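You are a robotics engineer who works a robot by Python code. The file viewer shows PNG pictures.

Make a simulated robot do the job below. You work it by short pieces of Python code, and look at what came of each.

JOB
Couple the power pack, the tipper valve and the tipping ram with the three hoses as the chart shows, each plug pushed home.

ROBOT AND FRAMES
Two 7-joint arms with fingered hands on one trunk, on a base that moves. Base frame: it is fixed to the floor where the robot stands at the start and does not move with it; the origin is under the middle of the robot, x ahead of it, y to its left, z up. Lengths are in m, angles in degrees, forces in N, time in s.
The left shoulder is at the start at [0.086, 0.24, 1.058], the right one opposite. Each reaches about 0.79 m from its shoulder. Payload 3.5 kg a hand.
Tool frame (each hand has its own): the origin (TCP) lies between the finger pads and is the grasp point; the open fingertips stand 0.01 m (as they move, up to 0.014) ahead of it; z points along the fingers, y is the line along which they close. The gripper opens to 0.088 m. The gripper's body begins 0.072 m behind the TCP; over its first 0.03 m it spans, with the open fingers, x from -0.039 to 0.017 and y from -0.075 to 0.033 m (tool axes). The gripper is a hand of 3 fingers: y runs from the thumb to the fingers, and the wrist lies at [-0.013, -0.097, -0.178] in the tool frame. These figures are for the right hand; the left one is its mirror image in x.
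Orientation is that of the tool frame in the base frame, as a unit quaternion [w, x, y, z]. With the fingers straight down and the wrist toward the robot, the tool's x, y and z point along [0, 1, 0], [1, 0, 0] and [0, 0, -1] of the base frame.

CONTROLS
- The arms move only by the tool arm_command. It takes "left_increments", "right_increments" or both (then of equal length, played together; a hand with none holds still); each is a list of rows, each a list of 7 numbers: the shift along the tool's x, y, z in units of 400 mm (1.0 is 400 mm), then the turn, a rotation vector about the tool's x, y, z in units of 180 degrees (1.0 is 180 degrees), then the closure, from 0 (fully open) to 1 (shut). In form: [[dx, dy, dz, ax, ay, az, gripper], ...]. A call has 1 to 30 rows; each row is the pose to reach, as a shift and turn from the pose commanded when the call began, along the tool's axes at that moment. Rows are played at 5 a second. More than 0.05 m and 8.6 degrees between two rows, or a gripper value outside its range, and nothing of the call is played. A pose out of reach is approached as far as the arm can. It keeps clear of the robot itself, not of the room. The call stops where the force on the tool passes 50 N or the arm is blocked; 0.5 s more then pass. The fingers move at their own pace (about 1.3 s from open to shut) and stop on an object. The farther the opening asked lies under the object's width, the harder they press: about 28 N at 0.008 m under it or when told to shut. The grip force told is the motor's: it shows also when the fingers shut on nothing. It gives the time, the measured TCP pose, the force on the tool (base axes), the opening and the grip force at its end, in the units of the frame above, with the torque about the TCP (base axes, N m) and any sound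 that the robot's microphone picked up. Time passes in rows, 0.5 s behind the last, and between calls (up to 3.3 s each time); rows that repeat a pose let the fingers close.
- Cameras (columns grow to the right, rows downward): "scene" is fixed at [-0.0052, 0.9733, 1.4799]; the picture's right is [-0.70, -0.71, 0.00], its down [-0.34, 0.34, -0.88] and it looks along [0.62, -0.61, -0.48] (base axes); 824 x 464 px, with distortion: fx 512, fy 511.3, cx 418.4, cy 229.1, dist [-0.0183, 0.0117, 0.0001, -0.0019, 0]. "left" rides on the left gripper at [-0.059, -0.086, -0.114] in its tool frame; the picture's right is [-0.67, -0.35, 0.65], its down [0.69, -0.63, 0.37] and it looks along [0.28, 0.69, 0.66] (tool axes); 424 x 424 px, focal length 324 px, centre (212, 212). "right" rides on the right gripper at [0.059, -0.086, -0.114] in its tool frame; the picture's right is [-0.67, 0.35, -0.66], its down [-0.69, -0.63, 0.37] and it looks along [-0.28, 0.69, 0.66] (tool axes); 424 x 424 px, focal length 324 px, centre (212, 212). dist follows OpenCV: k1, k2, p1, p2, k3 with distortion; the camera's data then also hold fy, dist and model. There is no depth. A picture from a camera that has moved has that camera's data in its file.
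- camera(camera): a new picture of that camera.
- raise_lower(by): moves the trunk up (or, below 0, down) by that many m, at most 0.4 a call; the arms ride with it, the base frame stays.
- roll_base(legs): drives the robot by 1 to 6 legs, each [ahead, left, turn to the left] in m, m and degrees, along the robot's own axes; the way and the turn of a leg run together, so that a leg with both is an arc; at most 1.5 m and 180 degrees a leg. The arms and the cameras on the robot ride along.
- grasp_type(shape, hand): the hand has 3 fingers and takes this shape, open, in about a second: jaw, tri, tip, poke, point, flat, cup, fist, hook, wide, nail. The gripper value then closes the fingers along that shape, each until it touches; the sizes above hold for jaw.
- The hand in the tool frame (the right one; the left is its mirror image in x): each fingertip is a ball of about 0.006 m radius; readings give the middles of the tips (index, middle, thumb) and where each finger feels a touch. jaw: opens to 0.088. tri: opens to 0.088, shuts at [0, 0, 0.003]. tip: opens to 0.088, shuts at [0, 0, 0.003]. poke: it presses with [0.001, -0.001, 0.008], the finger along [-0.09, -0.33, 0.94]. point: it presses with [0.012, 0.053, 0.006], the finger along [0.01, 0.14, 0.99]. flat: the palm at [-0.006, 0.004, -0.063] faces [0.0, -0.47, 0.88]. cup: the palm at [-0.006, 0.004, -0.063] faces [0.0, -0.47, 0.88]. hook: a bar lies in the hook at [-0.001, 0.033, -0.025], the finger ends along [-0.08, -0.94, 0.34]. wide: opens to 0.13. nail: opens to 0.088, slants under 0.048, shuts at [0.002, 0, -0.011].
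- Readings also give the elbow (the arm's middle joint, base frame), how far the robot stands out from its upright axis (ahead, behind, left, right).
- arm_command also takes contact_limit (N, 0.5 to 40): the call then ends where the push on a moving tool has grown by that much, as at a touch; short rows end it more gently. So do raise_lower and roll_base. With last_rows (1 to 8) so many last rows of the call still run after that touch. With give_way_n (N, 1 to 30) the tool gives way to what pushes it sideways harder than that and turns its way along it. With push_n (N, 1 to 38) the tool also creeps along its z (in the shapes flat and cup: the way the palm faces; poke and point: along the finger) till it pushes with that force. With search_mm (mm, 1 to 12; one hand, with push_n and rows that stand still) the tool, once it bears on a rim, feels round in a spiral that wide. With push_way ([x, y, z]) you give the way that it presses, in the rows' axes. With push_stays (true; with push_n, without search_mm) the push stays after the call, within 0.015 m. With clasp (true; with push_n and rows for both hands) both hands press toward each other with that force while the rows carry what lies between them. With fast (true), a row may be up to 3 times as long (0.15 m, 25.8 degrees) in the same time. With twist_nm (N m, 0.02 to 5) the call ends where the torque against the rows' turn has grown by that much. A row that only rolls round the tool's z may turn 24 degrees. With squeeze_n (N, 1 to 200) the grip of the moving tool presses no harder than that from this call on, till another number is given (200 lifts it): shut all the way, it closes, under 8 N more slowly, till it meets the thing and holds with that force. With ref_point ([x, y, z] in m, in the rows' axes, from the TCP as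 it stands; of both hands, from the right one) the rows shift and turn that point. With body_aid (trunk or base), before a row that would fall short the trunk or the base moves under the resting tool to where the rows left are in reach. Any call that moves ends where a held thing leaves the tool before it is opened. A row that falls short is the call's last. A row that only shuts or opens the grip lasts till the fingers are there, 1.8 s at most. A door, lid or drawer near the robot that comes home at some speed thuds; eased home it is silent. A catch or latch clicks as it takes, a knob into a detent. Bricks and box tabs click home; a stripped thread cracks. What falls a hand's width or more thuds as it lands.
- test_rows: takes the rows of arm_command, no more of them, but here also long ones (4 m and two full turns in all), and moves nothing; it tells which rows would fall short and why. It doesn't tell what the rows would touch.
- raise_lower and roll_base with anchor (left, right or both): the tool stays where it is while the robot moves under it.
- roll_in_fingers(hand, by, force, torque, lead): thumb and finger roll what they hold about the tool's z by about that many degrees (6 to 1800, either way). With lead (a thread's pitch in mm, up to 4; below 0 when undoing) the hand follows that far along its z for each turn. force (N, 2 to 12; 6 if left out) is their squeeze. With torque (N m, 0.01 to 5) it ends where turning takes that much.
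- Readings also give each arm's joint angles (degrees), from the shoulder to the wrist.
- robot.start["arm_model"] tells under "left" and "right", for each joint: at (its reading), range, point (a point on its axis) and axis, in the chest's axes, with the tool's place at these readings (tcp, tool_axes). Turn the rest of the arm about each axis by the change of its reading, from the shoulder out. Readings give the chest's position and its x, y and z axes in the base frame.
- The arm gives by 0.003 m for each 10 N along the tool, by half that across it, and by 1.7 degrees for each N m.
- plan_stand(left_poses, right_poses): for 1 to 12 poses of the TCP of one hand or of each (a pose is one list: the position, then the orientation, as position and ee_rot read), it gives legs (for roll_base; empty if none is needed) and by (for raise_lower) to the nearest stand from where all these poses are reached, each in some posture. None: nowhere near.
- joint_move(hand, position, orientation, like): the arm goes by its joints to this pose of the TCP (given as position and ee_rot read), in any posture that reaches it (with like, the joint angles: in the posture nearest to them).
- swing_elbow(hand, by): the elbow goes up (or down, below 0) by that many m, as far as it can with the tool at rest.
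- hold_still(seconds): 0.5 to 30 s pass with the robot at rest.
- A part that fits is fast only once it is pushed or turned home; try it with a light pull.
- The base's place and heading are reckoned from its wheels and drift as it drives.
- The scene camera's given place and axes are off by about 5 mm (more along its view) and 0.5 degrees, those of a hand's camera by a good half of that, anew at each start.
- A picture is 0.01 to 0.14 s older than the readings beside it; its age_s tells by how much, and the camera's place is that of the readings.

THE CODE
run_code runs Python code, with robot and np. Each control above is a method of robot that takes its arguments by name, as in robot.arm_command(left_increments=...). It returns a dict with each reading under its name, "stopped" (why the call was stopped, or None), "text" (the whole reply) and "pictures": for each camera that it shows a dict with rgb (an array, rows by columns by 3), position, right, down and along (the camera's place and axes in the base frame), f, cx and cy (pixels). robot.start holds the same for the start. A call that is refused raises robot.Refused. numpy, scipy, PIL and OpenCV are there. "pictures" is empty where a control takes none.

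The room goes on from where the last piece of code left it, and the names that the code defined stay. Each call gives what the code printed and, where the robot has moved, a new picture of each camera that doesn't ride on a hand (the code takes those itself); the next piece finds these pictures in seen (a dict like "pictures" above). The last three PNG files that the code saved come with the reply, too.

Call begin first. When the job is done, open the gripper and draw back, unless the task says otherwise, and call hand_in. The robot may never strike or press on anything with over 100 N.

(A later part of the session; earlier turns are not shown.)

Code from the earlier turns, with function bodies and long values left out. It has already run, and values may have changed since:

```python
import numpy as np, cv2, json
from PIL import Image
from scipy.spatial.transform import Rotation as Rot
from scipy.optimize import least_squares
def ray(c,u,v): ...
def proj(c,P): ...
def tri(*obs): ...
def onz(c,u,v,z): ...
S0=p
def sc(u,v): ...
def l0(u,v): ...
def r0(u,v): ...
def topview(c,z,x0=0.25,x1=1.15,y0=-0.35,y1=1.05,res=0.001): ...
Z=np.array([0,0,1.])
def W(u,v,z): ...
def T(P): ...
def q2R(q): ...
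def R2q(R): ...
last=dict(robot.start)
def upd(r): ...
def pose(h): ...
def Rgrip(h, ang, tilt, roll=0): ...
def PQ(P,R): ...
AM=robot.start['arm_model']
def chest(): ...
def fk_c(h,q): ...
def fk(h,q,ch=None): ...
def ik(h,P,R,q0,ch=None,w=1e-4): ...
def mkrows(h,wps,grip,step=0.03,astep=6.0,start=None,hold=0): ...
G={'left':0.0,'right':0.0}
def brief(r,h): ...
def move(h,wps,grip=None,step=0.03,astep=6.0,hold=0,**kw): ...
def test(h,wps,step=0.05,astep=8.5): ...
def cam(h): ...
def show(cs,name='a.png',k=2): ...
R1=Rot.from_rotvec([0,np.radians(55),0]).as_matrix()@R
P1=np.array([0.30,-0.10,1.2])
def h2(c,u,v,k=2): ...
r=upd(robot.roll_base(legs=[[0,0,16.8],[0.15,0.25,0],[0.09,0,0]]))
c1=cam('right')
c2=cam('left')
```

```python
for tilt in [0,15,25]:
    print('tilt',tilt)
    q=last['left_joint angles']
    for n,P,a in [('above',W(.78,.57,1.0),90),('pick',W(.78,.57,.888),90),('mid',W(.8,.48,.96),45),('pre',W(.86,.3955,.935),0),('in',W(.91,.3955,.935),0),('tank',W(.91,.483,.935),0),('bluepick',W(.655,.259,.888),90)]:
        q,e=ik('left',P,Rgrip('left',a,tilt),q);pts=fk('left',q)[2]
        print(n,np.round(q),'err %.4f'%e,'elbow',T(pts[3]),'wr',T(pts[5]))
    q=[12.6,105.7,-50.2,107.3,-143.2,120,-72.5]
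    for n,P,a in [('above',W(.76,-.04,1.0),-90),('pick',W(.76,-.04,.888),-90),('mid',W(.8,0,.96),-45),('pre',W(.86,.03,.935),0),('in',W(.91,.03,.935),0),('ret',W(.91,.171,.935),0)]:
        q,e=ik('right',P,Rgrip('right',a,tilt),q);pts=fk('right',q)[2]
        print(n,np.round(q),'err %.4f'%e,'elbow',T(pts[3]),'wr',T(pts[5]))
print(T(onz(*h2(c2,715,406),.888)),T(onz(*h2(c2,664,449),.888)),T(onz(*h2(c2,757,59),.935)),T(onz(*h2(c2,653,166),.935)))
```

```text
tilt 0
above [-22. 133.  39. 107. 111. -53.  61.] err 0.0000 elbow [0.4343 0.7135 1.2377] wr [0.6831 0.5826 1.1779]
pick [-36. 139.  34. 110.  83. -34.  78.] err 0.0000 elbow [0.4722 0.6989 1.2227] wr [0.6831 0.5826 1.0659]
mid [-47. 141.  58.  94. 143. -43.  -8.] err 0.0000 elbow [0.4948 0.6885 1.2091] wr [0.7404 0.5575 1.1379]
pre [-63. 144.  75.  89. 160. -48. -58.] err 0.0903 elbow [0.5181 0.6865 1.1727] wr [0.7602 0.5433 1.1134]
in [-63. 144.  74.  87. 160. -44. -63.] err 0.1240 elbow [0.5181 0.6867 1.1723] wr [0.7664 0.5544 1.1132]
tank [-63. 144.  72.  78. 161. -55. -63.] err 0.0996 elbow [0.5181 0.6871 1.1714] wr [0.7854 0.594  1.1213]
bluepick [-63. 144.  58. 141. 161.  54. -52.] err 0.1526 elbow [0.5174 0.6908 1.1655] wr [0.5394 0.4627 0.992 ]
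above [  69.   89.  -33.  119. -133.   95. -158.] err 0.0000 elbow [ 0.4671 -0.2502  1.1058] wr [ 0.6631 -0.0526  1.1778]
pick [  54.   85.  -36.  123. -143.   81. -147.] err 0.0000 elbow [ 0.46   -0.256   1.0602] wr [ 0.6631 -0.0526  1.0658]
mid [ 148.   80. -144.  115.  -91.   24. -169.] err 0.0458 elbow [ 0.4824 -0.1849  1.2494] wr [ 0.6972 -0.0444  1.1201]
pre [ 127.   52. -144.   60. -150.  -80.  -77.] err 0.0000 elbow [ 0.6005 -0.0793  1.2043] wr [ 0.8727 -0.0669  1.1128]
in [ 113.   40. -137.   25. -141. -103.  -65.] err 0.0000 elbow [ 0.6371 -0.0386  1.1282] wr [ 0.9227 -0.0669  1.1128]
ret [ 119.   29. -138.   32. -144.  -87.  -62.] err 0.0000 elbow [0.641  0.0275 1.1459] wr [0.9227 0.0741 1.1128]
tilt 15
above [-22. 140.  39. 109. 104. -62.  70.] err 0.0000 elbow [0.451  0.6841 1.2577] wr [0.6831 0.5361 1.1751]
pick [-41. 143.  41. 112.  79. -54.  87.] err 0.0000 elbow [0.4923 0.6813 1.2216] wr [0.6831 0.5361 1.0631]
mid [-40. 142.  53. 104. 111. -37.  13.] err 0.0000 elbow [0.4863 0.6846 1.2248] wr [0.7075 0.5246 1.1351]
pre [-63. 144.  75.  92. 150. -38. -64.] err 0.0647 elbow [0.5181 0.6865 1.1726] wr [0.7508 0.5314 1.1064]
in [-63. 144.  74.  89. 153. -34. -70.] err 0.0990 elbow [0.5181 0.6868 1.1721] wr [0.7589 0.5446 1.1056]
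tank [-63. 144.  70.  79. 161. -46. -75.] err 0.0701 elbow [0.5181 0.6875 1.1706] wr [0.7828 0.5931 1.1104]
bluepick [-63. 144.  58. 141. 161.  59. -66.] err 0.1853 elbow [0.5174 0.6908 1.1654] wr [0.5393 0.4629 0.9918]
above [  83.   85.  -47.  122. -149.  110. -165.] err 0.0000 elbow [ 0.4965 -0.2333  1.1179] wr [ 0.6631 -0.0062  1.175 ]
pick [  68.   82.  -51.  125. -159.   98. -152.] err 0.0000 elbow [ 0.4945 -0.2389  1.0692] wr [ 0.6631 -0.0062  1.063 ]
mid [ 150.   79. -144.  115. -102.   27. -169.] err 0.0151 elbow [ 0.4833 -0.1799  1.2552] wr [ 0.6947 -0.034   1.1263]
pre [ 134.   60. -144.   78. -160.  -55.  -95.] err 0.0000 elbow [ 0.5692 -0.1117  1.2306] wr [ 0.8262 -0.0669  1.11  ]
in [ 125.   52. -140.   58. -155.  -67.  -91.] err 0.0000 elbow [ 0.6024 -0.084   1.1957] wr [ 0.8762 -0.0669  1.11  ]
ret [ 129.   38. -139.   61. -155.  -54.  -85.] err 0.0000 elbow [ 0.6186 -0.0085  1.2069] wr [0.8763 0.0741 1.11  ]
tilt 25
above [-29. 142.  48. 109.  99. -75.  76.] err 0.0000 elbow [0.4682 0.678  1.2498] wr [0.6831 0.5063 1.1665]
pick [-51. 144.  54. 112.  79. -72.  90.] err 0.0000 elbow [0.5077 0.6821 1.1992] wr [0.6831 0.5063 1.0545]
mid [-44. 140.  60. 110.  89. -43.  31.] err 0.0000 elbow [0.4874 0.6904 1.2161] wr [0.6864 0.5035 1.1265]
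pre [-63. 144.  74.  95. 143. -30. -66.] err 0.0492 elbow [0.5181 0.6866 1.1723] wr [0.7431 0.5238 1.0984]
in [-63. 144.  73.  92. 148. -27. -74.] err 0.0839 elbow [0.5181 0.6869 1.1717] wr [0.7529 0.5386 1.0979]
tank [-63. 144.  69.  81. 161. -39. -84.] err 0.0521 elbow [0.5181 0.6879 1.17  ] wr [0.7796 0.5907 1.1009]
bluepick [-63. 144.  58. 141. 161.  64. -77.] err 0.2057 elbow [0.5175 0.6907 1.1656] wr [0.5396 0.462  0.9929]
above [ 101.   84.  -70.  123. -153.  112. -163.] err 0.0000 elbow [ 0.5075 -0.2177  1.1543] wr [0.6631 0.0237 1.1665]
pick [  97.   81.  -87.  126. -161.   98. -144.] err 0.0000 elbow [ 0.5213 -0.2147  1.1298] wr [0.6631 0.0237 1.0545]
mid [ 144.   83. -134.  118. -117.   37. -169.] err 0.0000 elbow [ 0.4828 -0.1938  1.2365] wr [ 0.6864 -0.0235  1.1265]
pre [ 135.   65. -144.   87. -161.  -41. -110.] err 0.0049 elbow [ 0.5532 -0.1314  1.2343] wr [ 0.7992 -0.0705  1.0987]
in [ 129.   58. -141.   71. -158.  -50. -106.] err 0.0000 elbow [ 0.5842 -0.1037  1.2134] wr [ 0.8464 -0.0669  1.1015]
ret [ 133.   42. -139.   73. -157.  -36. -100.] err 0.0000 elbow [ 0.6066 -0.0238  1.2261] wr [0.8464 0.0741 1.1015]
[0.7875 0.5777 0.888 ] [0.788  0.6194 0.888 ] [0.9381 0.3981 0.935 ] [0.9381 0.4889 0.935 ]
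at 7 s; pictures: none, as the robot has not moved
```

```python
NOM={'left':np.array([45,65,25,90,110,-70,20.]),'right':np.array([45,65,-25,90,-110,70,-20.])}
def ikn(h,P,R,q0=None,ch=None):
    rg=np.array(AM[h]['range']);nom=NOM[h];q0=nom if q0 is None else np.clip(q0,rg[:,0]+4,rg[:,1]-4)
    wt=np.array([1,1.5,1,.3,1,.3,.3])
    def f(q):
        p,r,_=fk(h,q,ch);return np.r_[p-P,0.2*Rot.from_matrix(r@R.T).as_rotvec(),0.003*wt*np.radians(q-nom)]
    s=least_squares(f,q0,bounds=(rg[:,0]+3,rg[:,1]-3),max_nfev=100,x_scale=50.)
    return s.x,np.linalg.norm(s.fun[:6])
for tilt in [0,20]:
    print('tilt',tilt)
    for n,P,a in [('above',W(.78,.57,1.0),90),('pick',W(.78,.57,.888),90),('mid',W(.8,.48,.96),45),('pre',W(.86,.3955,.935),0),('in',W(.915,.3955,.935),0),('tank',W(.915,.483,.935),0),('bluepick',W(.655,.259,.888),90)]:
        q,e=ikn('left',P,Rgrip('left',a,tilt));pts=fk('left',q)[2]
        print(n,np.round(q),'err %.4f'%e,'elbow',T(pts[3]),'wr',T(pts[5]))
    for n,P,a in [('above',W(.76,-.04,1.0),-90),('pick',W(.76,-.04,.888),-90),('mid',W(.8,0,.96),-45),('pre',W(.86,.03,.935),0),('in',W(.915,.03,.935),0),('ret',W(.915,.171,.935),0)]:
        q,e=ikn('right',P,Rgrip('right',a,tilt));pts=fk('right',q)[2]
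        print(n,np.round(q),'err %.4f'%e,'elbow',T(pts[3]),'wr',T(pts[5]))
```

```text
tilt 0
above [  57.   60.   -3.  113.  106. -133.   84.] err 0.0000 elbow [0.5238 0.7214 0.983 ] wr [0.683  0.5827 1.1779]
pick [  41.   57.   -6.  116.   84. -111.   71.] err 0.0000 elbow [0.4777 0.7277 0.9267] wr [0.6831 0.5827 1.0659]
mid [  60.   51.  -10.  102.  110. -114.   34.] err 0.0000 elbow [0.552  0.6852 0.9624] wr [0.7403 0.5575 1.1379]
pre [  79.   30.  -13.   62.  122. -129.  -10.] err 0.0001 elbow [0.6245 0.5654 0.9873] wr [0.8725 0.4925 1.1129]
in [  94.   23.   -3.   26.  103. -124.  -33.] err 0.0002 elbow [0.6454 0.5063 1.0588] wr [0.9273 0.4925 1.1128]
tank [  98.   30.    4.   14.   98. -128.  -43.] err 0.0012 elbow [0.6424 0.539  1.0889] wr [0.9259 0.5798 1.1129]
bluepick [  81.   28.  -58.  128.  113. -161.  166.] err 0.0002 elbow [0.6273 0.5364 0.9776] wr [0.5582 0.2718 1.0659]
above [  62.   84.  -23.  119. -139.  103. -164.] err 0.0000 elbow [ 0.4775 -0.2477  1.0771] wr [ 0.6631 -0.0527  1.1778]
pick [  48.   81.  -28.  122. -147.   86. -152.] err 0.0000 elbow [ 0.4605 -0.2545  1.0372] wr [ 0.6631 -0.0527  1.0658]
mid [  61.   69.  -20.  101. -122.   94.  146.] err 0.0000 elbow [ 0.52   -0.2173  1.0176] wr [ 0.7404 -0.0774  1.1378]
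pre [  81.   51.  -35.   60. -117.  115.   77.] err 0.0001 elbow [ 0.6033 -0.1285  1.0335] wr [ 0.8726 -0.0668  1.1128]
in [  98.   37.  -42.   17. -123.  120.   53.] err 0.0007 elbow [ 0.6423 -0.0339  1.0874] wr [ 0.9267 -0.0668  1.1129]
ret [  99.   27.  -42.   27. -118.  107.   75.] err 0.0003 elbow [0.6484 0.0165 1.0743] wr [0.9273 0.0741 1.1128]
tilt 20
above [  63.   57.  -13.  116.  108. -156.   94.] err 0.0001 elbow [0.5499 0.7003 0.9905] wr [0.683  0.5211 1.1714]
pick [  47.   53.  -16.  119.   78. -131.   77.] err 0.0001 elbow [0.5079 0.7051 0.9252] wr [0.6831 0.5211 1.0595]
mid [  59.   51.  -13.  115.   93. -114.   33.] err 0.0000 elbow [0.5482 0.6852 0.955 ] wr [0.6968 0.514  1.1315]
pre [  69.   38.  -18.   85.  108. -105.  -23.] err 0.0001 elbow [0.5968 0.6151 0.9592] wr [0.811  0.4925 1.1064]
in [  77.   32.  -16.   65.  105. -105.  -34.] err 0.0001 elbow [0.6203 0.5763 0.9831] wr [0.8659 0.4925 1.1064]
tank [  74.   38.   -8.   62.  110. -113.  -39.] err 0.0001 elbow [0.6081 0.6101 0.9832] wr [0.8659 0.58   1.1064]
bluepick [ 103.   25.  -77.  117.  128. -157.  169.] err 0.0002 elbow [0.6462 0.4832 1.0781] wr [0.5582 0.2102 1.0595]
above [-16. 143.  35. 115. 102. -66.  77.] err 0.0004 elbow [ 0.448  -0.1539  1.2715] wr [0.6627 0.0087 1.1712]
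pick [  49.   68.  -18.  116. -161.  113.  169.] err 0.0584 elbow [ 0.4911 -0.2291  0.9877] wr [ 0.6893 -0.0465  1.0876]
mid [  59.   71.  -23.  114. -139.   91.  151.] err 0.0000 elbow [ 0.5115 -0.2242  1.0217] wr [ 0.6969 -0.0339  1.1314]
pre [  68.   58.  -27.   83. -113.   93.   87.] err 0.0000 elbow [ 0.5642 -0.1741  1.0057] wr [ 0.811  -0.0668  1.1064]
in [  78.   51.  -32.   63. -114.   95.   76.] err 0.0000 elbow [ 0.5989 -0.133   1.0234] wr [ 0.866  -0.0668  1.1064]
ret [  85.   39.  -40.   66. -117.   85.   95.] err 0.0001 elbow [ 0.6296 -0.068   1.0258] wr [0.866  0.0741 1.1064]
at 7 s; pictures: none, as the robot has not moved
```

```python
r=upd(robot.raise_lower(by=0.1));print(r['text'])
for tilt in [0,15]:
    print('tilt',tilt)
    for n,P,a in [('above',W(.78,.57,1.0),90),('pick',W(.78,.57,.888),90),('mid',W(.8,.48,.96),45),('pre',W(.86,.3955,.935),0),('in',W(.915,.3955,.935),0),('tank',W(.915,.483,.935),0),('bluepick',W(.655,.259,.888),90)]:
        q,e=ikn('left',P,Rgrip('left',a,tilt));pts=fk('left',q)[2]
        print(n,np.round(q),'err %.4f'%e,'elbow',T(pts[3]),'wr',T(pts[5]))
    for n,P,a in [('above',W(.76,-.04,1.0),-90),('pick',W(.76,-.04,.888),-90),('mid',W(.8,0,.96),-45),('pre',W(.86,.03,.935),0),('in',W(.915,.03,.935),0),('ret',W(.915,.171,.935),0)]:
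        q,e=ikn('right',P,Rgrip('right',a,tilt));pts=fk('right',q)[2]
        print(n,np.round(q),'err %.4f'%e,'elbow',T(pts[3]),'wr',T(pts[5]))
print(T(pts[1]))
```

```text
time_s: 8.6
left_position: [0.4263, 0.808, 1.264]
left_ee_rot: [-0.001, 0.594, 0.805, 0.0]
left_wrist_force: [-0.1, 0.6, 0.6]
left_ft_torque: [0.01, 0.03, 0.01]
left_gripper_width: 0.0877
left_gripper_force: 0.0
left_shape: jaw
left_fingertips: [[-0.0052, 0.0493, 0.0019], [0.009, 0.0495, 0.0035], [-0.0003, -0.0498, 0.0014]]
left_joint angles: [18.8, 115.4, 22.1, 103.9, 137.7, -97.1, 56.9]
left_elbow: [0.0734, 0.8208, 1.3161]
right_position: [0.4678, 0.3107, 1.2989]
right_ee_rot: [-0.274, 0.529, 0.713, -0.371]
right_wrist_force: [0.0, -0.5, 0.4]
right_ft_torque: [-0.01, 0.03, -0.01]
right_gripper_width: 0.0875
right_gripper_force: 0.1
right_shape: jaw
right_fingertips: [[0.0054, 0.049, 0.0012], [-0.0091, 0.0496, 0.0031], [-0.0007, -0.0501, 0.0006]]
right_joint angles: [130.5, 59.3, -77.8, 93.5, -90.9, 145.1, -164.0]
right_elbow: [0.5086, 0.0519, 1.3857]
trunk travel left (down, up): [-0.25, 0.204]
robot x, y, heading: [0.1512, 0.3177, 17.2]
stands out: [0.471, 0.255, 0.581, 0.418]
chest position: [0.1579, 0.3203, 1.1743]
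chest axes: [[0.9498, 0.2915, -0.1134], [-0.2936, 0.9559, -0.001], [0.1081, 0.0343, 0.9935]]
tilt 0
above [  41.   53.  -12.  106.   80. -108.   66.] err 0.0000 elbow [0.4634 0.7129 1.0461] wr [0.6831 0.5827 1.1779]
pick [ 32.  50. -19. 102.  63. -87.  57.] err 0.0001 elbow [0.4316 0.7081 1.0061] wr [0.6831 0.5827 1.0659]
mid [ 47.  44. -19.  91.  94. -94.  15.] err 0.0000 elbow [0.4979 0.6714 1.0339] wr [0.7404 0.5575 1.1379]
pre [  73.   20.  -11.   35.  102. -112.  -41.] err 0.0001 elbow [0.5874 0.5235 1.0936] wr [0.8724 0.4925 1.1129]
in [ 84.  17. -10.  11.  93. -97. -60.] err 0.0290 elbow [0.6011 0.4929 1.1504] wr [0.8864 0.4917 1.1161]
tank [  82.   25.   -8.   11.   95. -103.  -64.] err 0.0330 elbow [0.5985 0.5348 1.151 ] wr [0.8813 0.5733 1.1176]
bluepick [  53.   21.  -59.  115.   64. -132.  125.] err 0.0001 elbow [0.5259 0.546  0.9865] wr [0.5582 0.2717 1.0659]
above [  51.   75.  -38.  113. -146.   85. -155.] err 0.0000 elbow [ 0.4473 -0.2396  1.1446] wr [ 0.6631 -0.0527  1.1778]
pick [  43.   69.  -45.  108. -155.   71. -146.] err 0.0001 elbow [ 0.4412 -0.2327  1.0965] wr [ 0.6631 -0.0527  1.0658]
mid [  51.   60.  -33.   90. -121.   77.  143.] err 0.0000 elbow [ 0.485  -0.2002  1.0904] wr [ 0.7404 -0.0774  1.1378]
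pre [  75.   36.  -40.   31. -116.  106.   60.] err 0.0002 elbow [ 0.5853 -0.0651  1.1234] wr [ 0.8725 -0.0668  1.1129]
in [  83.   29.  -43.   11. -112.   99.   54.] err 0.0320 elbow [ 0.6004 -0.0187  1.1505] wr [ 0.8829 -0.06    1.1176]
ret [  87.   17.  -44.   11. -110.   90.   68.] err 0.0288 elbow [0.6026 0.0491 1.15  ] wr [0.887  0.0722 1.1154]
tilt 15
above [  46.   51.  -19.  108.   74. -120.   69.] err 0.0001 elbow [0.4823 0.6978 1.0479] wr [0.6831 0.5362 1.1751]
pick [ 36.  48. -27. 104.  55. -99.  63.] err 0.0001 elbow [0.4508 0.6964 1.0089] wr [0.6831 0.5362 1.0631]
mid [ 45.  45. -22. 101.  78. -91.  16.] err 0.0001 elbow [0.4886 0.6769 1.0278] wr [0.7075 0.5247 1.1351]
pre [ 61.  28. -22.  62. 101. -96. -43.] err 0.0001 elbow [0.5585 0.5778 1.049 ] wr [0.8261 0.4925 1.1101]
in [ 77.  19. -12.  25.  92. -92. -64.] err 0.0002 elbow [0.5941 0.5113 1.1145] wr [0.8809 0.4925 1.1101]
tank [ 80.  25.  -3.  13.  91. -97. -75.] err 0.0013 elbow [0.5965 0.5401 1.1421] wr [0.8793 0.5796 1.1101]
bluepick [  57.   14.  -61.  107.   79. -156.  135.] err 0.0001 elbow [0.5346 0.5024 0.9909] wr [0.5581 0.2253 1.0631]
above [  62.   73.  -50.  115. -161.   99. -159.] err 0.0001 elbow [ 0.4754 -0.2234  1.1602] wr [ 0.6631 -0.0063  1.175 ]
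pick [  76.   72.  -89.  111. -161.   73. -129.] err 0.0006 elbow [ 0.4978 -0.2071  1.1852] wr [ 0.6636 -0.0065  1.0634]
mid [  49.   62.  -35.  101. -136.   73.  152.] err 0.0001 elbow [ 0.4754 -0.208   1.0906] wr [ 0.7076 -0.0446  1.135 ]
pre [  63.   45.  -37.   60. -111.   87.   74.] err 0.0000 elbow [ 0.5463 -0.1286  1.0888] wr [ 0.8262 -0.0668  1.1101]
in [  80.   30.  -36.   16. -114.   92.   50.] err 0.0007 elbow [ 0.5964 -0.0326  1.139 ] wr [ 0.8803 -0.0667  1.1101]
ret [  81.   21.  -40.   26. -113.   81.   71.] err 0.0003 elbow [0.5995 0.0178 1.1256] wr [0.8809 0.0741 1.11  ]
[0.3028 0.0243 1.1844]
at 9 s; pictures: scene
```

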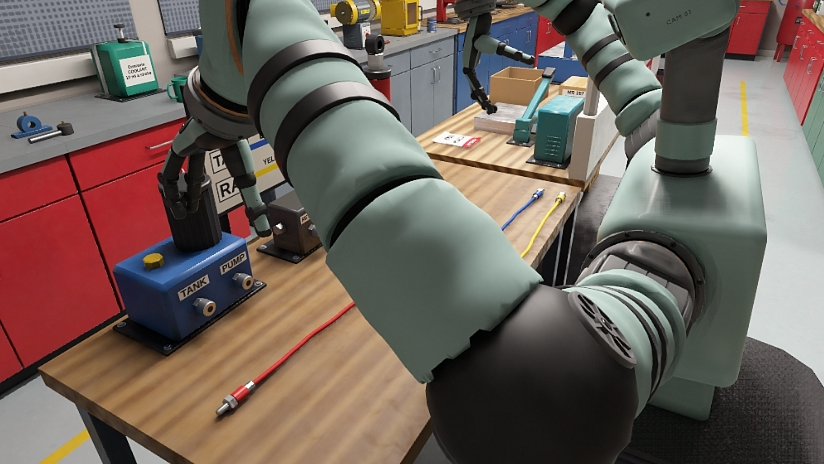

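```python
r=upd(robot.roll_base(legs=[[0.03,0,0]]));print(r['stopped'],r['robot x, y, heading'],T(np.r_[r['robot x, y, heading'][:2],0]))
TILT=20
def jmove(h,P,R,like=None):
    if like is None:
        like,e=ikn(h,P,R)
    r=upd(robot.joint_move(hand=h,position=[float(x) for x in P],orientation=[float(x) for x in R2q(R)],like=[float(x) for x in like]));brief(r,h);print('elbow',T(r[h+'_elbow']));return r
r=jmove('left',W(.787,.56,1.02),Rgrip('left',90,TILT))
LV=[cam('left')];show(LV)
```

```text
None [0.1778, 0.327, 17.0] [0.2647 0.2617 0.    ]
left t=12.1 stop: None uvz [0.7876 0.5607 1.0179] F [-0.4  0.2  0.5] M [-0.01 -0.03  0.02] w 0.0877 g 0.1 q [48.2, 52.7, -22.4, 115.2, 80.8, -131.8, 79.6]
elbow [0.5194 0.7014 1.0603]
at 12 s; pictures: scene, a.png
```

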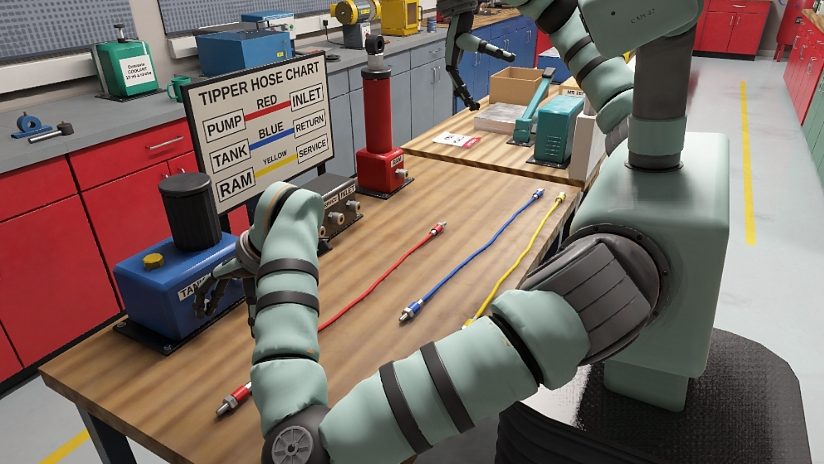

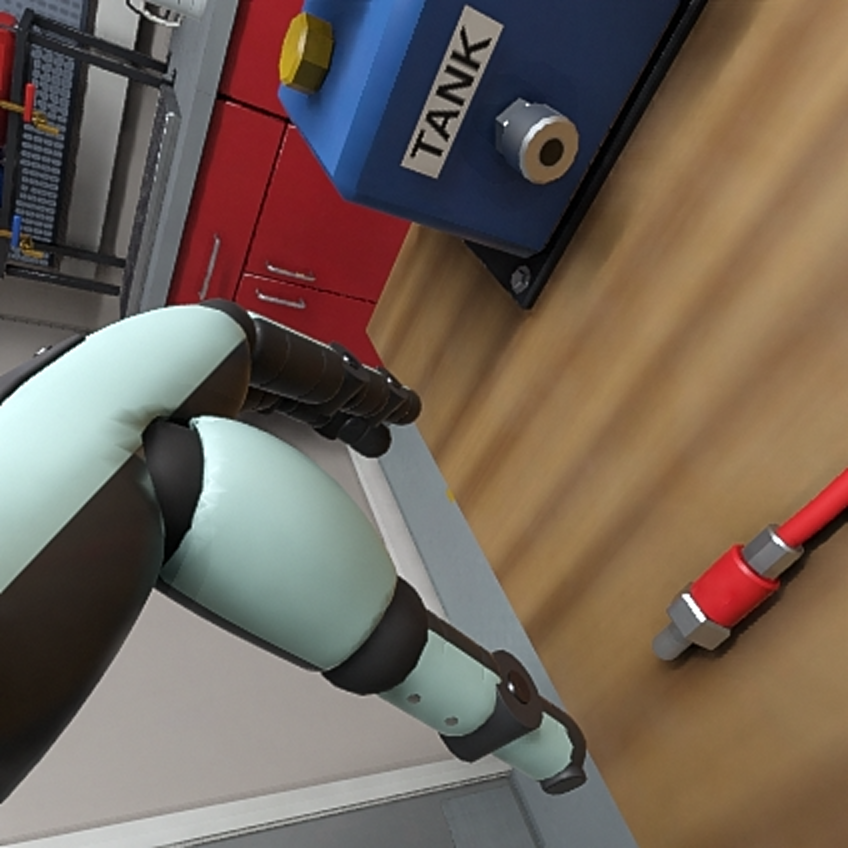

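```python
r=move('left',(W(.74,.66,1.0),Rgrip('left',90,0)));LV.append(cam('left'))
r=move('left',(W(.80,.60,1.02),Rgrip('left',55,-5)));LV.append(cam('left'))
r=move('left',(W(.787,.575,0.96),Rgrip('left',90,TILT)));LV.append(cam('left'))
show(LV[1:3]);show(LV[3:],'b.png',3)
```

```text
left t=14.2 stop: None uvz [0.7392 0.66   1.0003] F [ 1.6 -1.2 -1. ] M [ 0.01 -0.01  0.01] w 0.0877 g 0.1 q [21.2, 59.2, 9.3, 114.8, 88.6, -107.5, 56.3]
   | left joints allow a turn about the tool's z of: [100.0, -70.0]
left t=15.8 stop: None uvz [0.801  0.5962 1.0212] F [0.4 0.5 0.5] M [0.02 0.03 0.04] w 0.0877 g 0.0 q [41.9, 52.0, 1.0, 92.0, 109.0, -111.6, 22.6]
   | left joints allow a turn about the tool's z of: [70.0, -110.0]
left t=17.8 stop: None uvz [0.7868 0.5764 0.959 ] F [-0.6 -0.1 -0.6] M [ 0.01 -0.03  0.01] w 0.0877 g 0.0 q [37.4, 47.0, -17.7, 114.4, 65.4, -122.8, 68.7]
   | left joints allow a turn about the tool's z of: [140.0, -140.0]
at 18 s; pictures: scene, a.png, b.png
```

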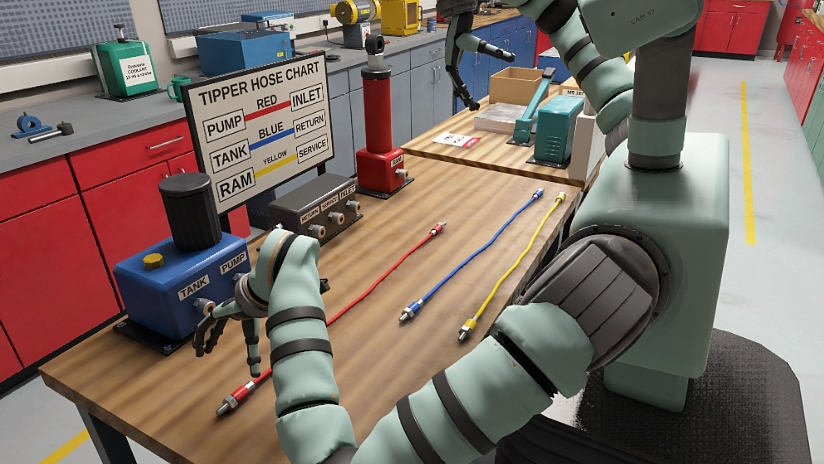

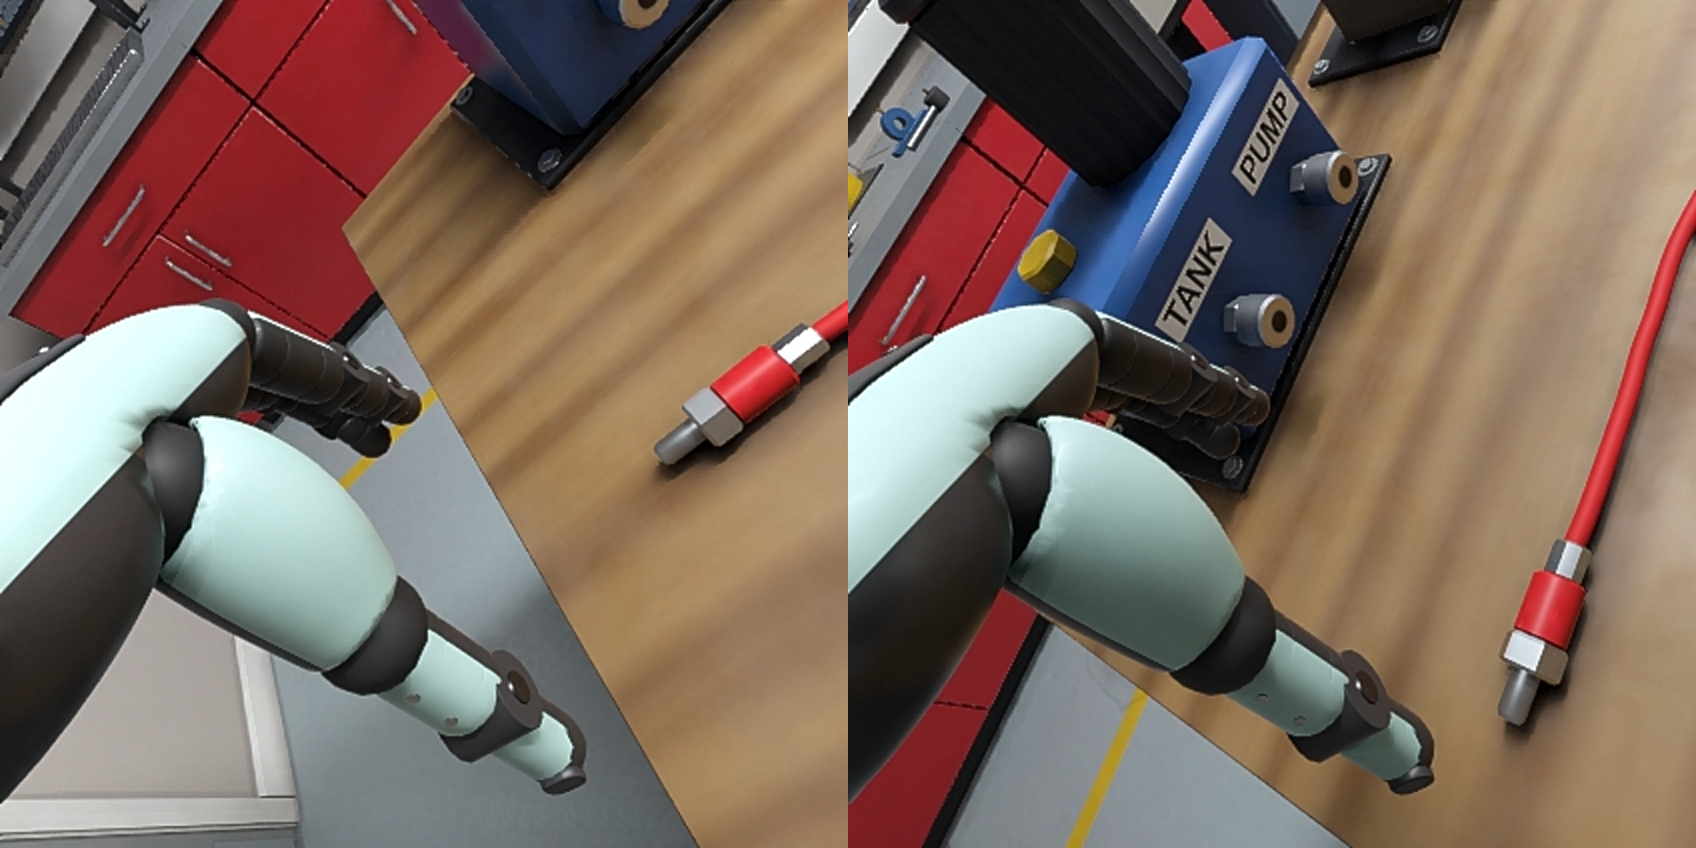

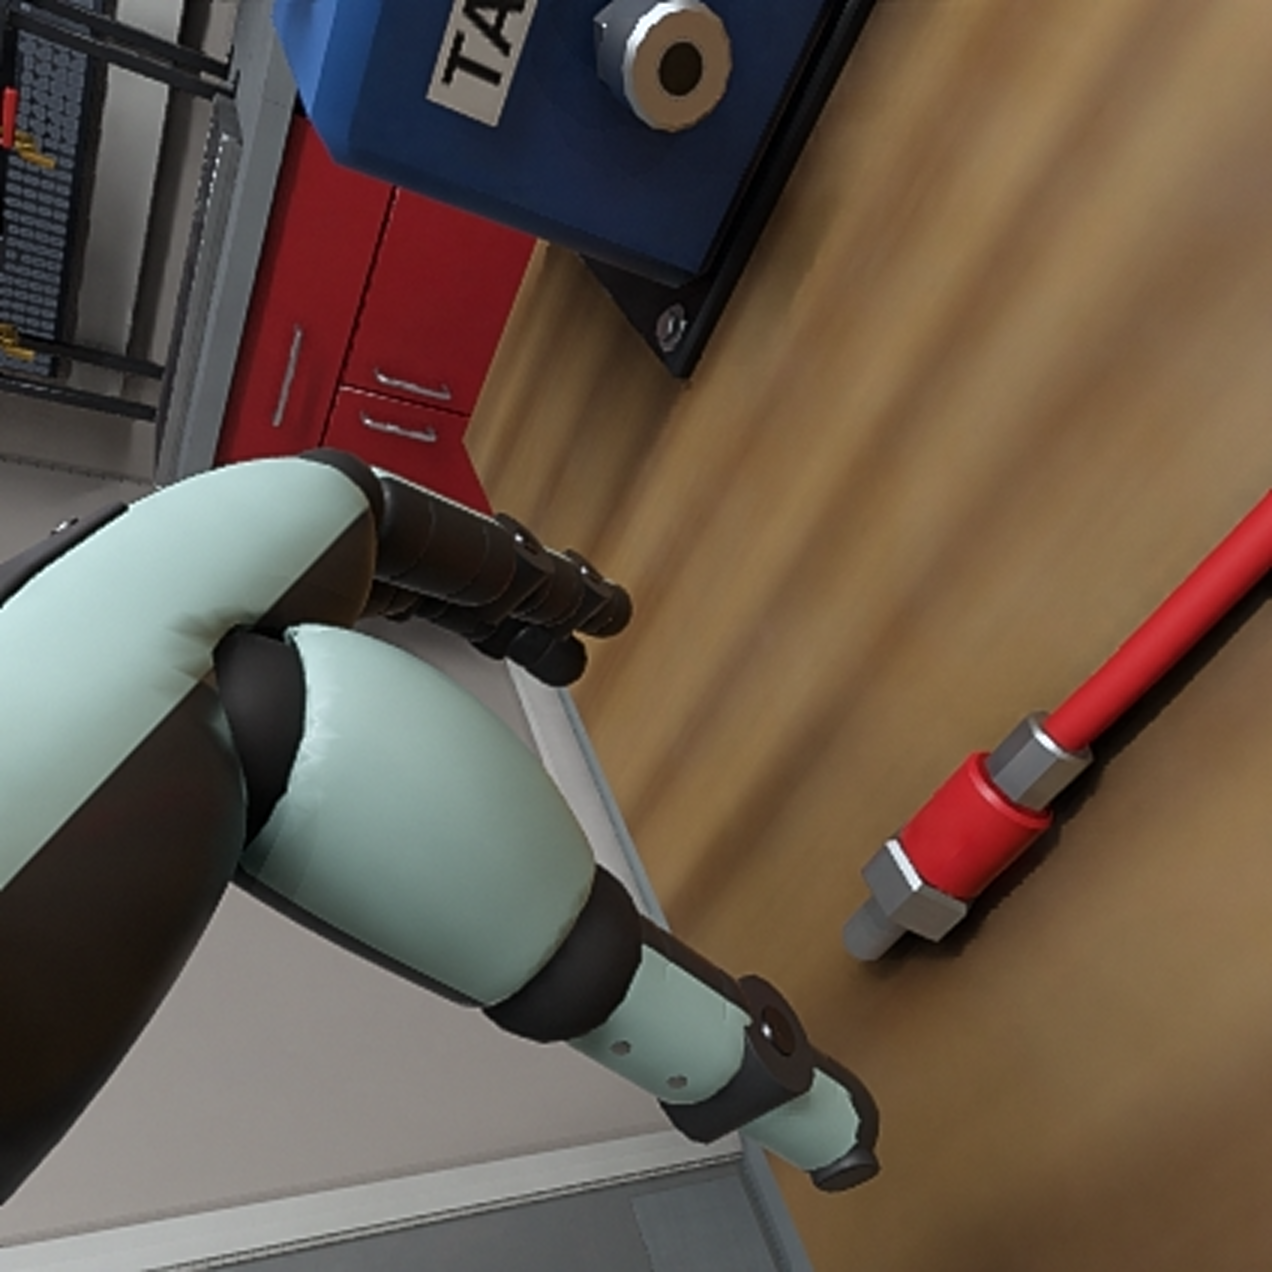

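```python
def tt(n,*o):
    P,e=tri(*o);print(n,T(P),np.round(e*1000,1));return P
a,b,c,d=LV
tank=tt('tank',h2(a,551,152),h2(c,1279-848,322),h2(d,680,69,3))
tt('bolt',h2(a,520,278),h2(b,548,159),h2(c,1234-848,467),h2(d,671,327,3))
tt('table corner',h2(a,366,329),h2(b,342,229),h2(d,463,441,3))
sl=tt('sleeve',h2(a,733,587),h2(b,755,383),h2(c,1551-848,610),h2(d,972,829,3))
tip=tt('tip',h2(a,664,649),h2(b,663,455),h2(c,1512-848,717),h2(d,861,944,3))
fe=tt('ferr end',h2(a,786,538),h2(b,818,336),h2(c,1575-848,548),h2(d,1061,735,3))
def frame(ax):
    ax=ax/np.linalg.norm(ax);e1=np.cross(Z,ax);e1/=np.linalg.norm(e1);return ax,e1,np.cross(ax,e1)
def circ(C,ax,r,n=40):
    ax,e1,e2=frame(ax);t=np.linspace(0,2*np.pi,n);return C+r*(np.outer(np.cos(t),e1)+np.outer(np.sin(t),e2))
# rings (distance behind tip, radius)
PLUG=[(0,.0045),(.018,.0055),(.018,.013),(.029,.013),(.029,.012),(.055,.012),(.071,.008)]
def plugcurves(tip,ax): return [circ(tip-ax*s,ax,r) for s,r in PLUG]
def crop(c,P,half=50,k=6,curves=(),pts=()):
    u,v=np.round(proj(c,P)).astype(int) if len(P)==3 else P
    x0,y0=u-half,v-half
    M=np.array([[k,0,-k*x0+(k-1)/2],[0,k,-k*y0+(k-1)/2]],float)
    im=cv2.warpAffine(c['rgb'],M,(2*half*k,2*half*k),flags=cv2.INTER_CUBIC)
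    f=lambda X:(np.atleast_2d(proj(c,X))@M[:,:2].T+M[:,2])
    for cu in curves: cv2.polylines(im,[np.round(f(cu)*16).astype(np.int32)],False,(0,255,0),1,cv2.LINE_AA,4)
    for X in pts: cv2.drawMarker(im,tuple(int(x) for x in np.round(f(X)[0])),(0,255,255),cv2.MARKER_CROSS,12,1)
    return im,(c,x0,y0,k)
CR=[]
def sheet(items,name='a.png',cols=2):
    global CR
    ims=[i[0] for i in items];H,Wd=ims[0].shape[:2]
    while len(ims)%cols: ims.append(np.zeros_like(ims[0]))
    Image.fromarray(np.vstack([np.hstack(ims[i:i+cols]) for i in range(0,len(ims),cols)])).save(name)
    CR=([i[1] for i in items],H,Wd,cols)
def px(x,y):
    it,H,Wd,cols=CR;i=int(y//H)*cols+int(x//Wd);c,x0,y0,k=it[i]
    return (c,x0+(x%Wd+.5)/k-.5,y0+(y%H+.5)/k-.5)
ax=(tip-fe)/np.linalg.norm(tip-fe);print(T(ax),np.linalg.norm(tip-fe))
sheet([crop(v,sl,60,6,plugcurves(tip,ax)) for v in LV])
```

```text
tank [0.933  0.4908 0.9395] [1.  0.5 0.6]
bolt [0.9756 0.5582 0.8885] [1.5 1.2 1.4 0.4]
table corner [1.1361 0.689  0.8772] [1.5 1.1 1. ]
sleeve [0.7866 0.5788 0.8908] [0.6 0.6 0.7 0.5]
tip [0.7893 0.6193 0.8894] [0.5 0.9 1.  0.5]
ferr end [0.7863 0.5535 0.8884] [0.9 0.7 0.7 0.2]
[0.0456 0.9989 0.0142] 0.06578627963762995
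at 18 s; pictures: a.png
```

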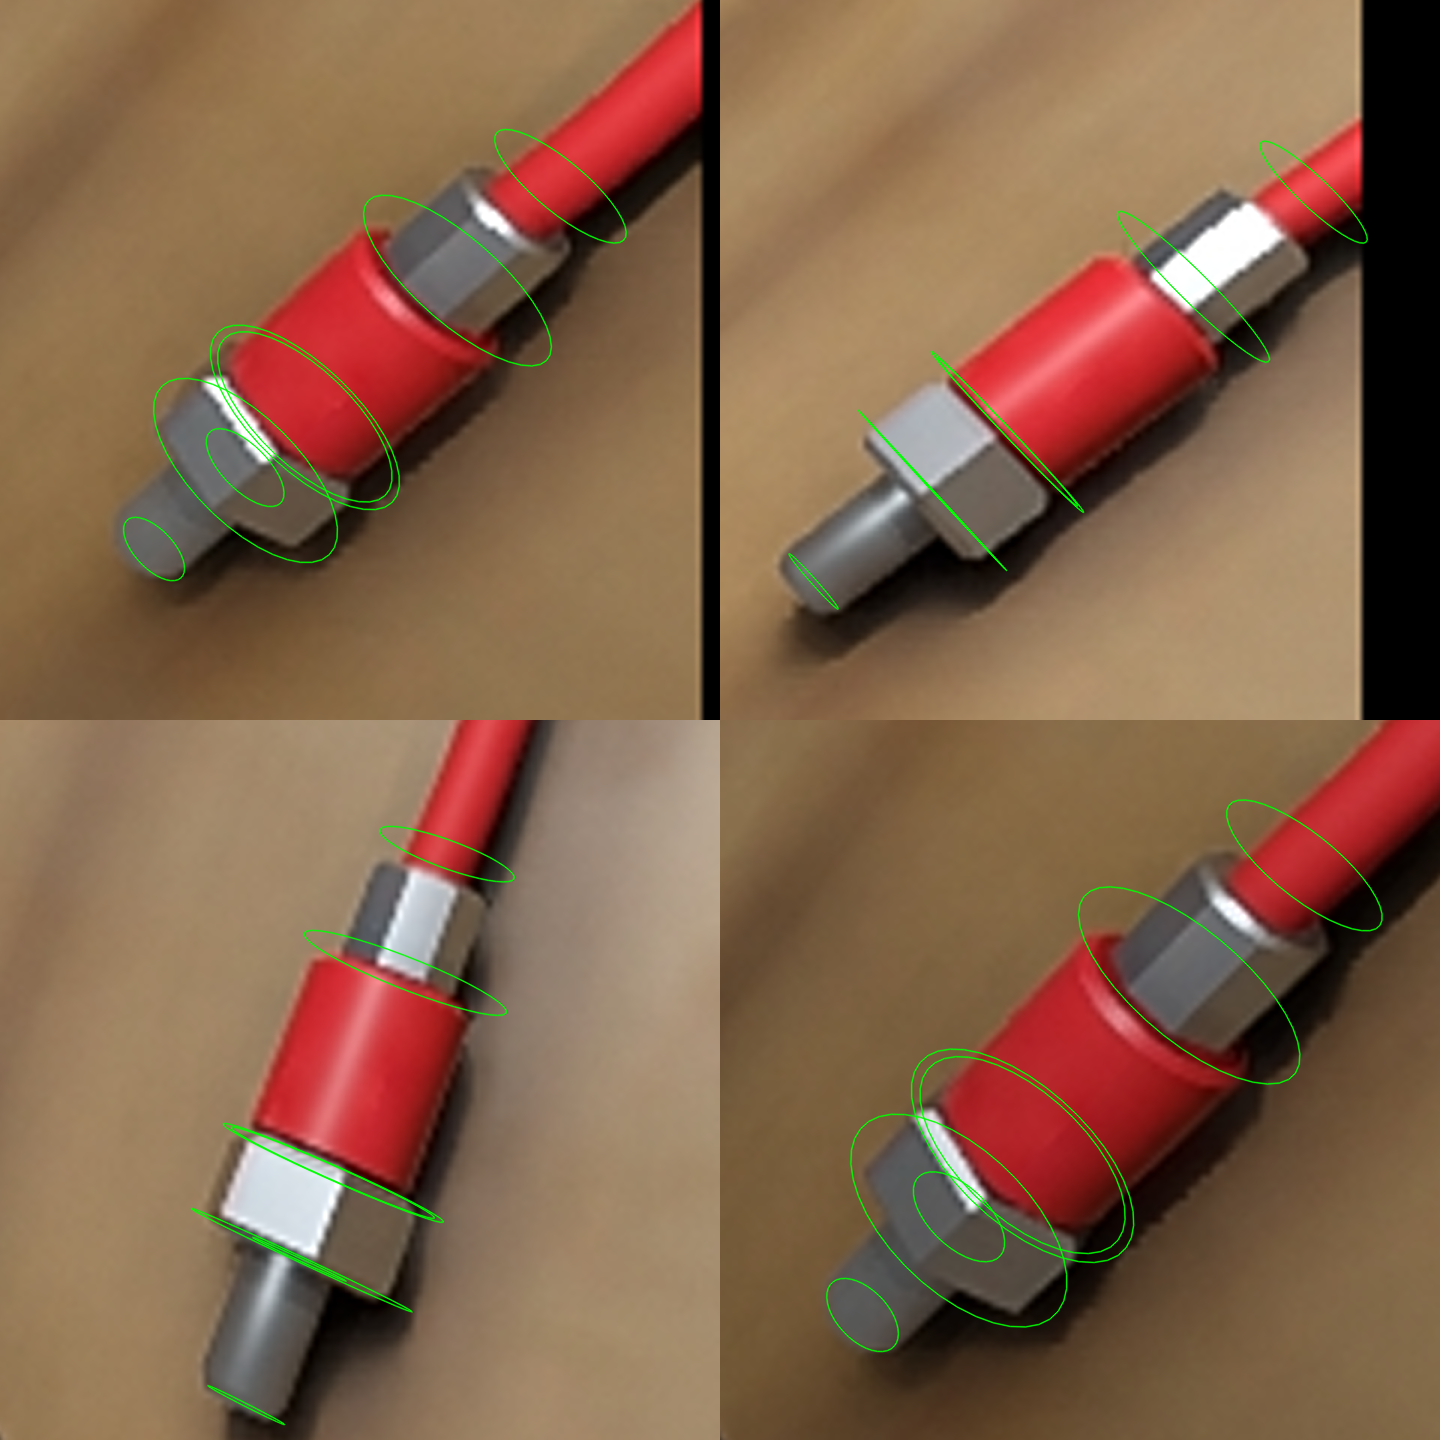

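```python
PLUG=[(0,.004),(.018,.005),(.018,.011),(.030,.011),(.030,.010),(.053,.010),(.067,.007)]
def grip(h,g,n=2,**kw):
    G[h]=g
    r=upd(robot.arm_command(**{h+'_increments':[[0,0,0,0,0,0,g]]*n},**kw));brief(r,h);print('   tips',r[h+'_fingertips']);return r
for g in [0.4,0.55,0.7,0.8,0.5]:
    grip('left',g,1)
show([cam('left')],k=3)
```

```text
left t=19.2 stop: None uvz [0.7867 0.5765 0.959 ] F [ 0.   0.1 -0.3] M [-0.01  0.   -0.01] w 0.0534 g 0.2 q [37.4, 47.0, -17.7, 114.3, 65.5, -122.7, 68.5]
   | left_mean force: [0.01, 0.08, -0.12]
   | right_mean force: [0.11, 0.16, -0.05]
   | left joints allow a turn about the tool's z of: [140.0, -140.0]
   tips [[-0.0056, 0.0326, 0.0036], [0.0087, 0.0326, 0.0029], [0.0005, -0.0324, 0.0042]]
left t=20.4 stop: None uvz [0.7867 0.5765 0.959 ] F [-0.7 -0.4  0.1] M [ 0.02  0.03 -0.02] w 0.0386 g 0.0 q [37.4, 47.0, -17.7, 114.3, 65.5, -122.7, 68.5]
   | left_mean force: [-0.28, -0.16, 0.01]
   | right_mean force: [-0.02, 0.15, 0.16]
   | left joints allow a turn about the tool's z of: [140.0, -140.0]
   tips [[-0.005, 0.0247, 0.0029], [0.0093, 0.0259, 0.0038], [0.0002, -0.0256, 0.0038]]
left t=21.5 stop: None uvz [0.7867 0.5765 0.959 ] F [-0.1  1.2 -0.6] M [0.01 0.02 0.02] w 0.024 g 0.0 q [37.4, 47.0, -17.7, 114.3, 65.5, -122.7, 68.5]
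   | left_mean force: [0.08, 0.11, 0.22]
   | right_mean force: [-0.18, -0.15, 0.04]
   | left joints allow a turn about the tool's z of: [140.0, -140.0]
   tips [[-0.0047, 0.0156, 0.0028], [0.009, 0.0178, 0.0033], [-0.0002, -0.0164, 0.0018]]
left t=22.6 stop: None uvz [0.7867 0.5765 0.959 ] F [ 0.6 -0.3  0.2] M [ 0.02  0.02 -0.03] w 0.0159 g 0.0 q [37.4, 47.0, -17.7, 114.3, 65.5, -122.7, 68.5]
   | left_mean force: [-0.01, 0.21, -0.21]
   | right_mean force: [-0.25, 0.0, -0.08]
   | left joints allow a turn about the tool's z of: [140.0, -140.0]
   tips [[-0.0042, 0.0139, 0.0042], [0.0087, 0.0153, 0.0034], [0.0001, -0.0136, 0.0031]]
left t=23.5 stop: None uvz [0.7867 0.5765 0.959 ] F [-0.6  0.2 -0.3] M [-0.03 -0.    0.01] w 0.0426 g 0.0 q [37.4, 47.0, -17.7, 114.3, 65.5, -122.7, 68.5]
   | left_mean force: [0.0, -0.12, -0.31]
   | right_mean force: [0.26, 0.05, 0.0]
   | left joints allow a turn about the tool's z of: [140.0, -140.0]
   tips [[-0.0054, 0.0285, 0.0035], [0.0089, 0.0282, 0.0043], [0.0001, -0.0294, 0.0022]]
at 24 s; pictures: scene, a.png
```

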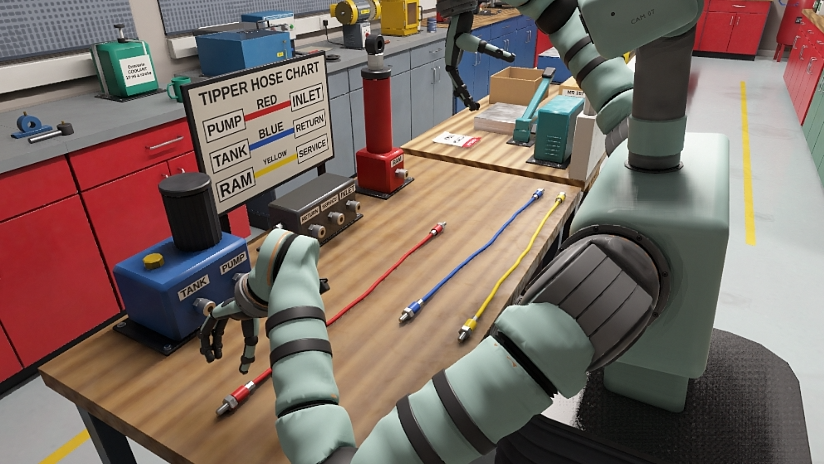

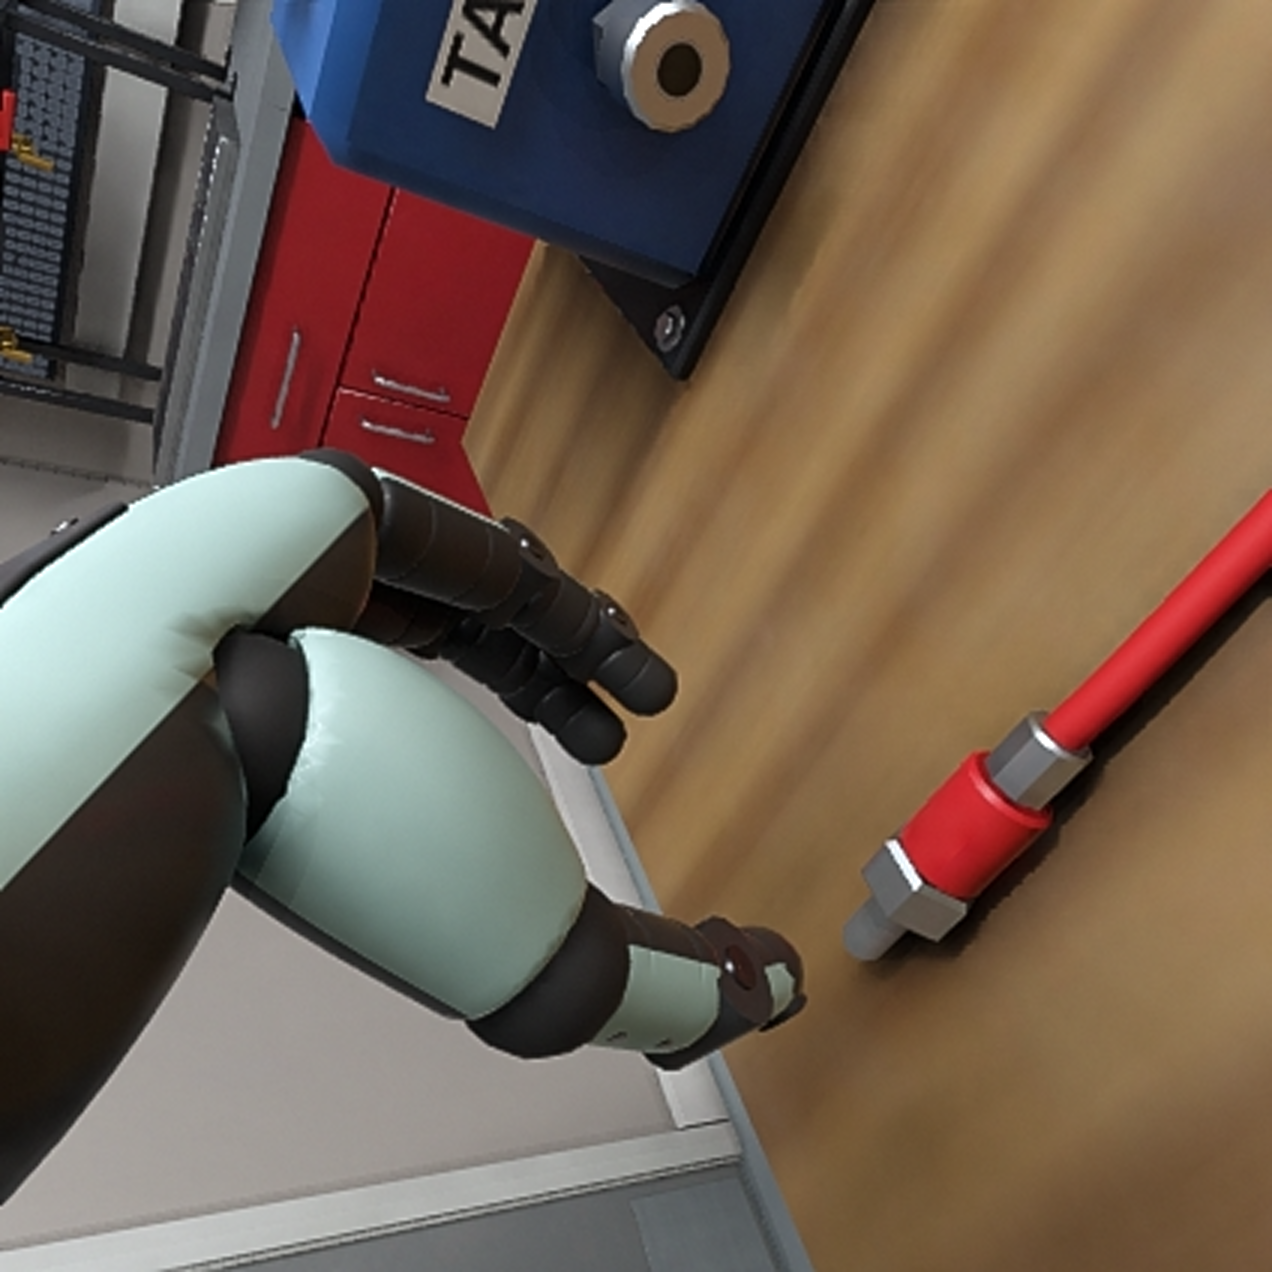

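```python
GP=np.array([0,0,0.003])
def grasp_pose(h,tip,ax,s=0.043,tilt=None,z=None):
    a=T(ax);ang=np.degrees(np.arctan2(a[1],a[0]));R=Rgrip(h,ang,TILT if tilt is None else tilt)
    C=tip-ax*s
    if z is not None: C[2]=z
    return C-R@GP,R
Pg,Rg=grasp_pose('left',tip,ax,z=0.8895)
r=move('left',(Pg+Z*0.025,Rg),hold=1)
r=move('left',(Pg,Rg),step=0.005,contact_limit=4,hold=1)
print(T(Pg))
c=cam('left');show([c],k=3)
```

```text
left t=24.4 stop: None uvz [0.7861 0.5752 0.9191] F [-0.7 -1.  -0.7] M [ 0.01  0.06 -0.02] w 0.0431 g 0.0 q [33.2, 46.8, -20.3, 112.8, 57.5, -111.6, 61.9]
   | left joints allow a turn about the tool's z of: [170.0, -140.0]
left t=26.0 stop: None uvz [0.7875 0.5756 0.8918] F [-0.3 -0.3  1.1] M [-0.01 -0.04  0.04] w 0.0431 g 0.1 q [31.4, 46.0, -22.2, 110.7, 52.6, -106.2, 60.2]
   | left_touch: [[-0.0077, 0.0307, 0.0096], -, -]
   | left joints allow a turn about the tool's z of: [290.0, -140.0]
[0.7873 0.5753 0.8923]
at 26 s; pictures: scene, a.png
```

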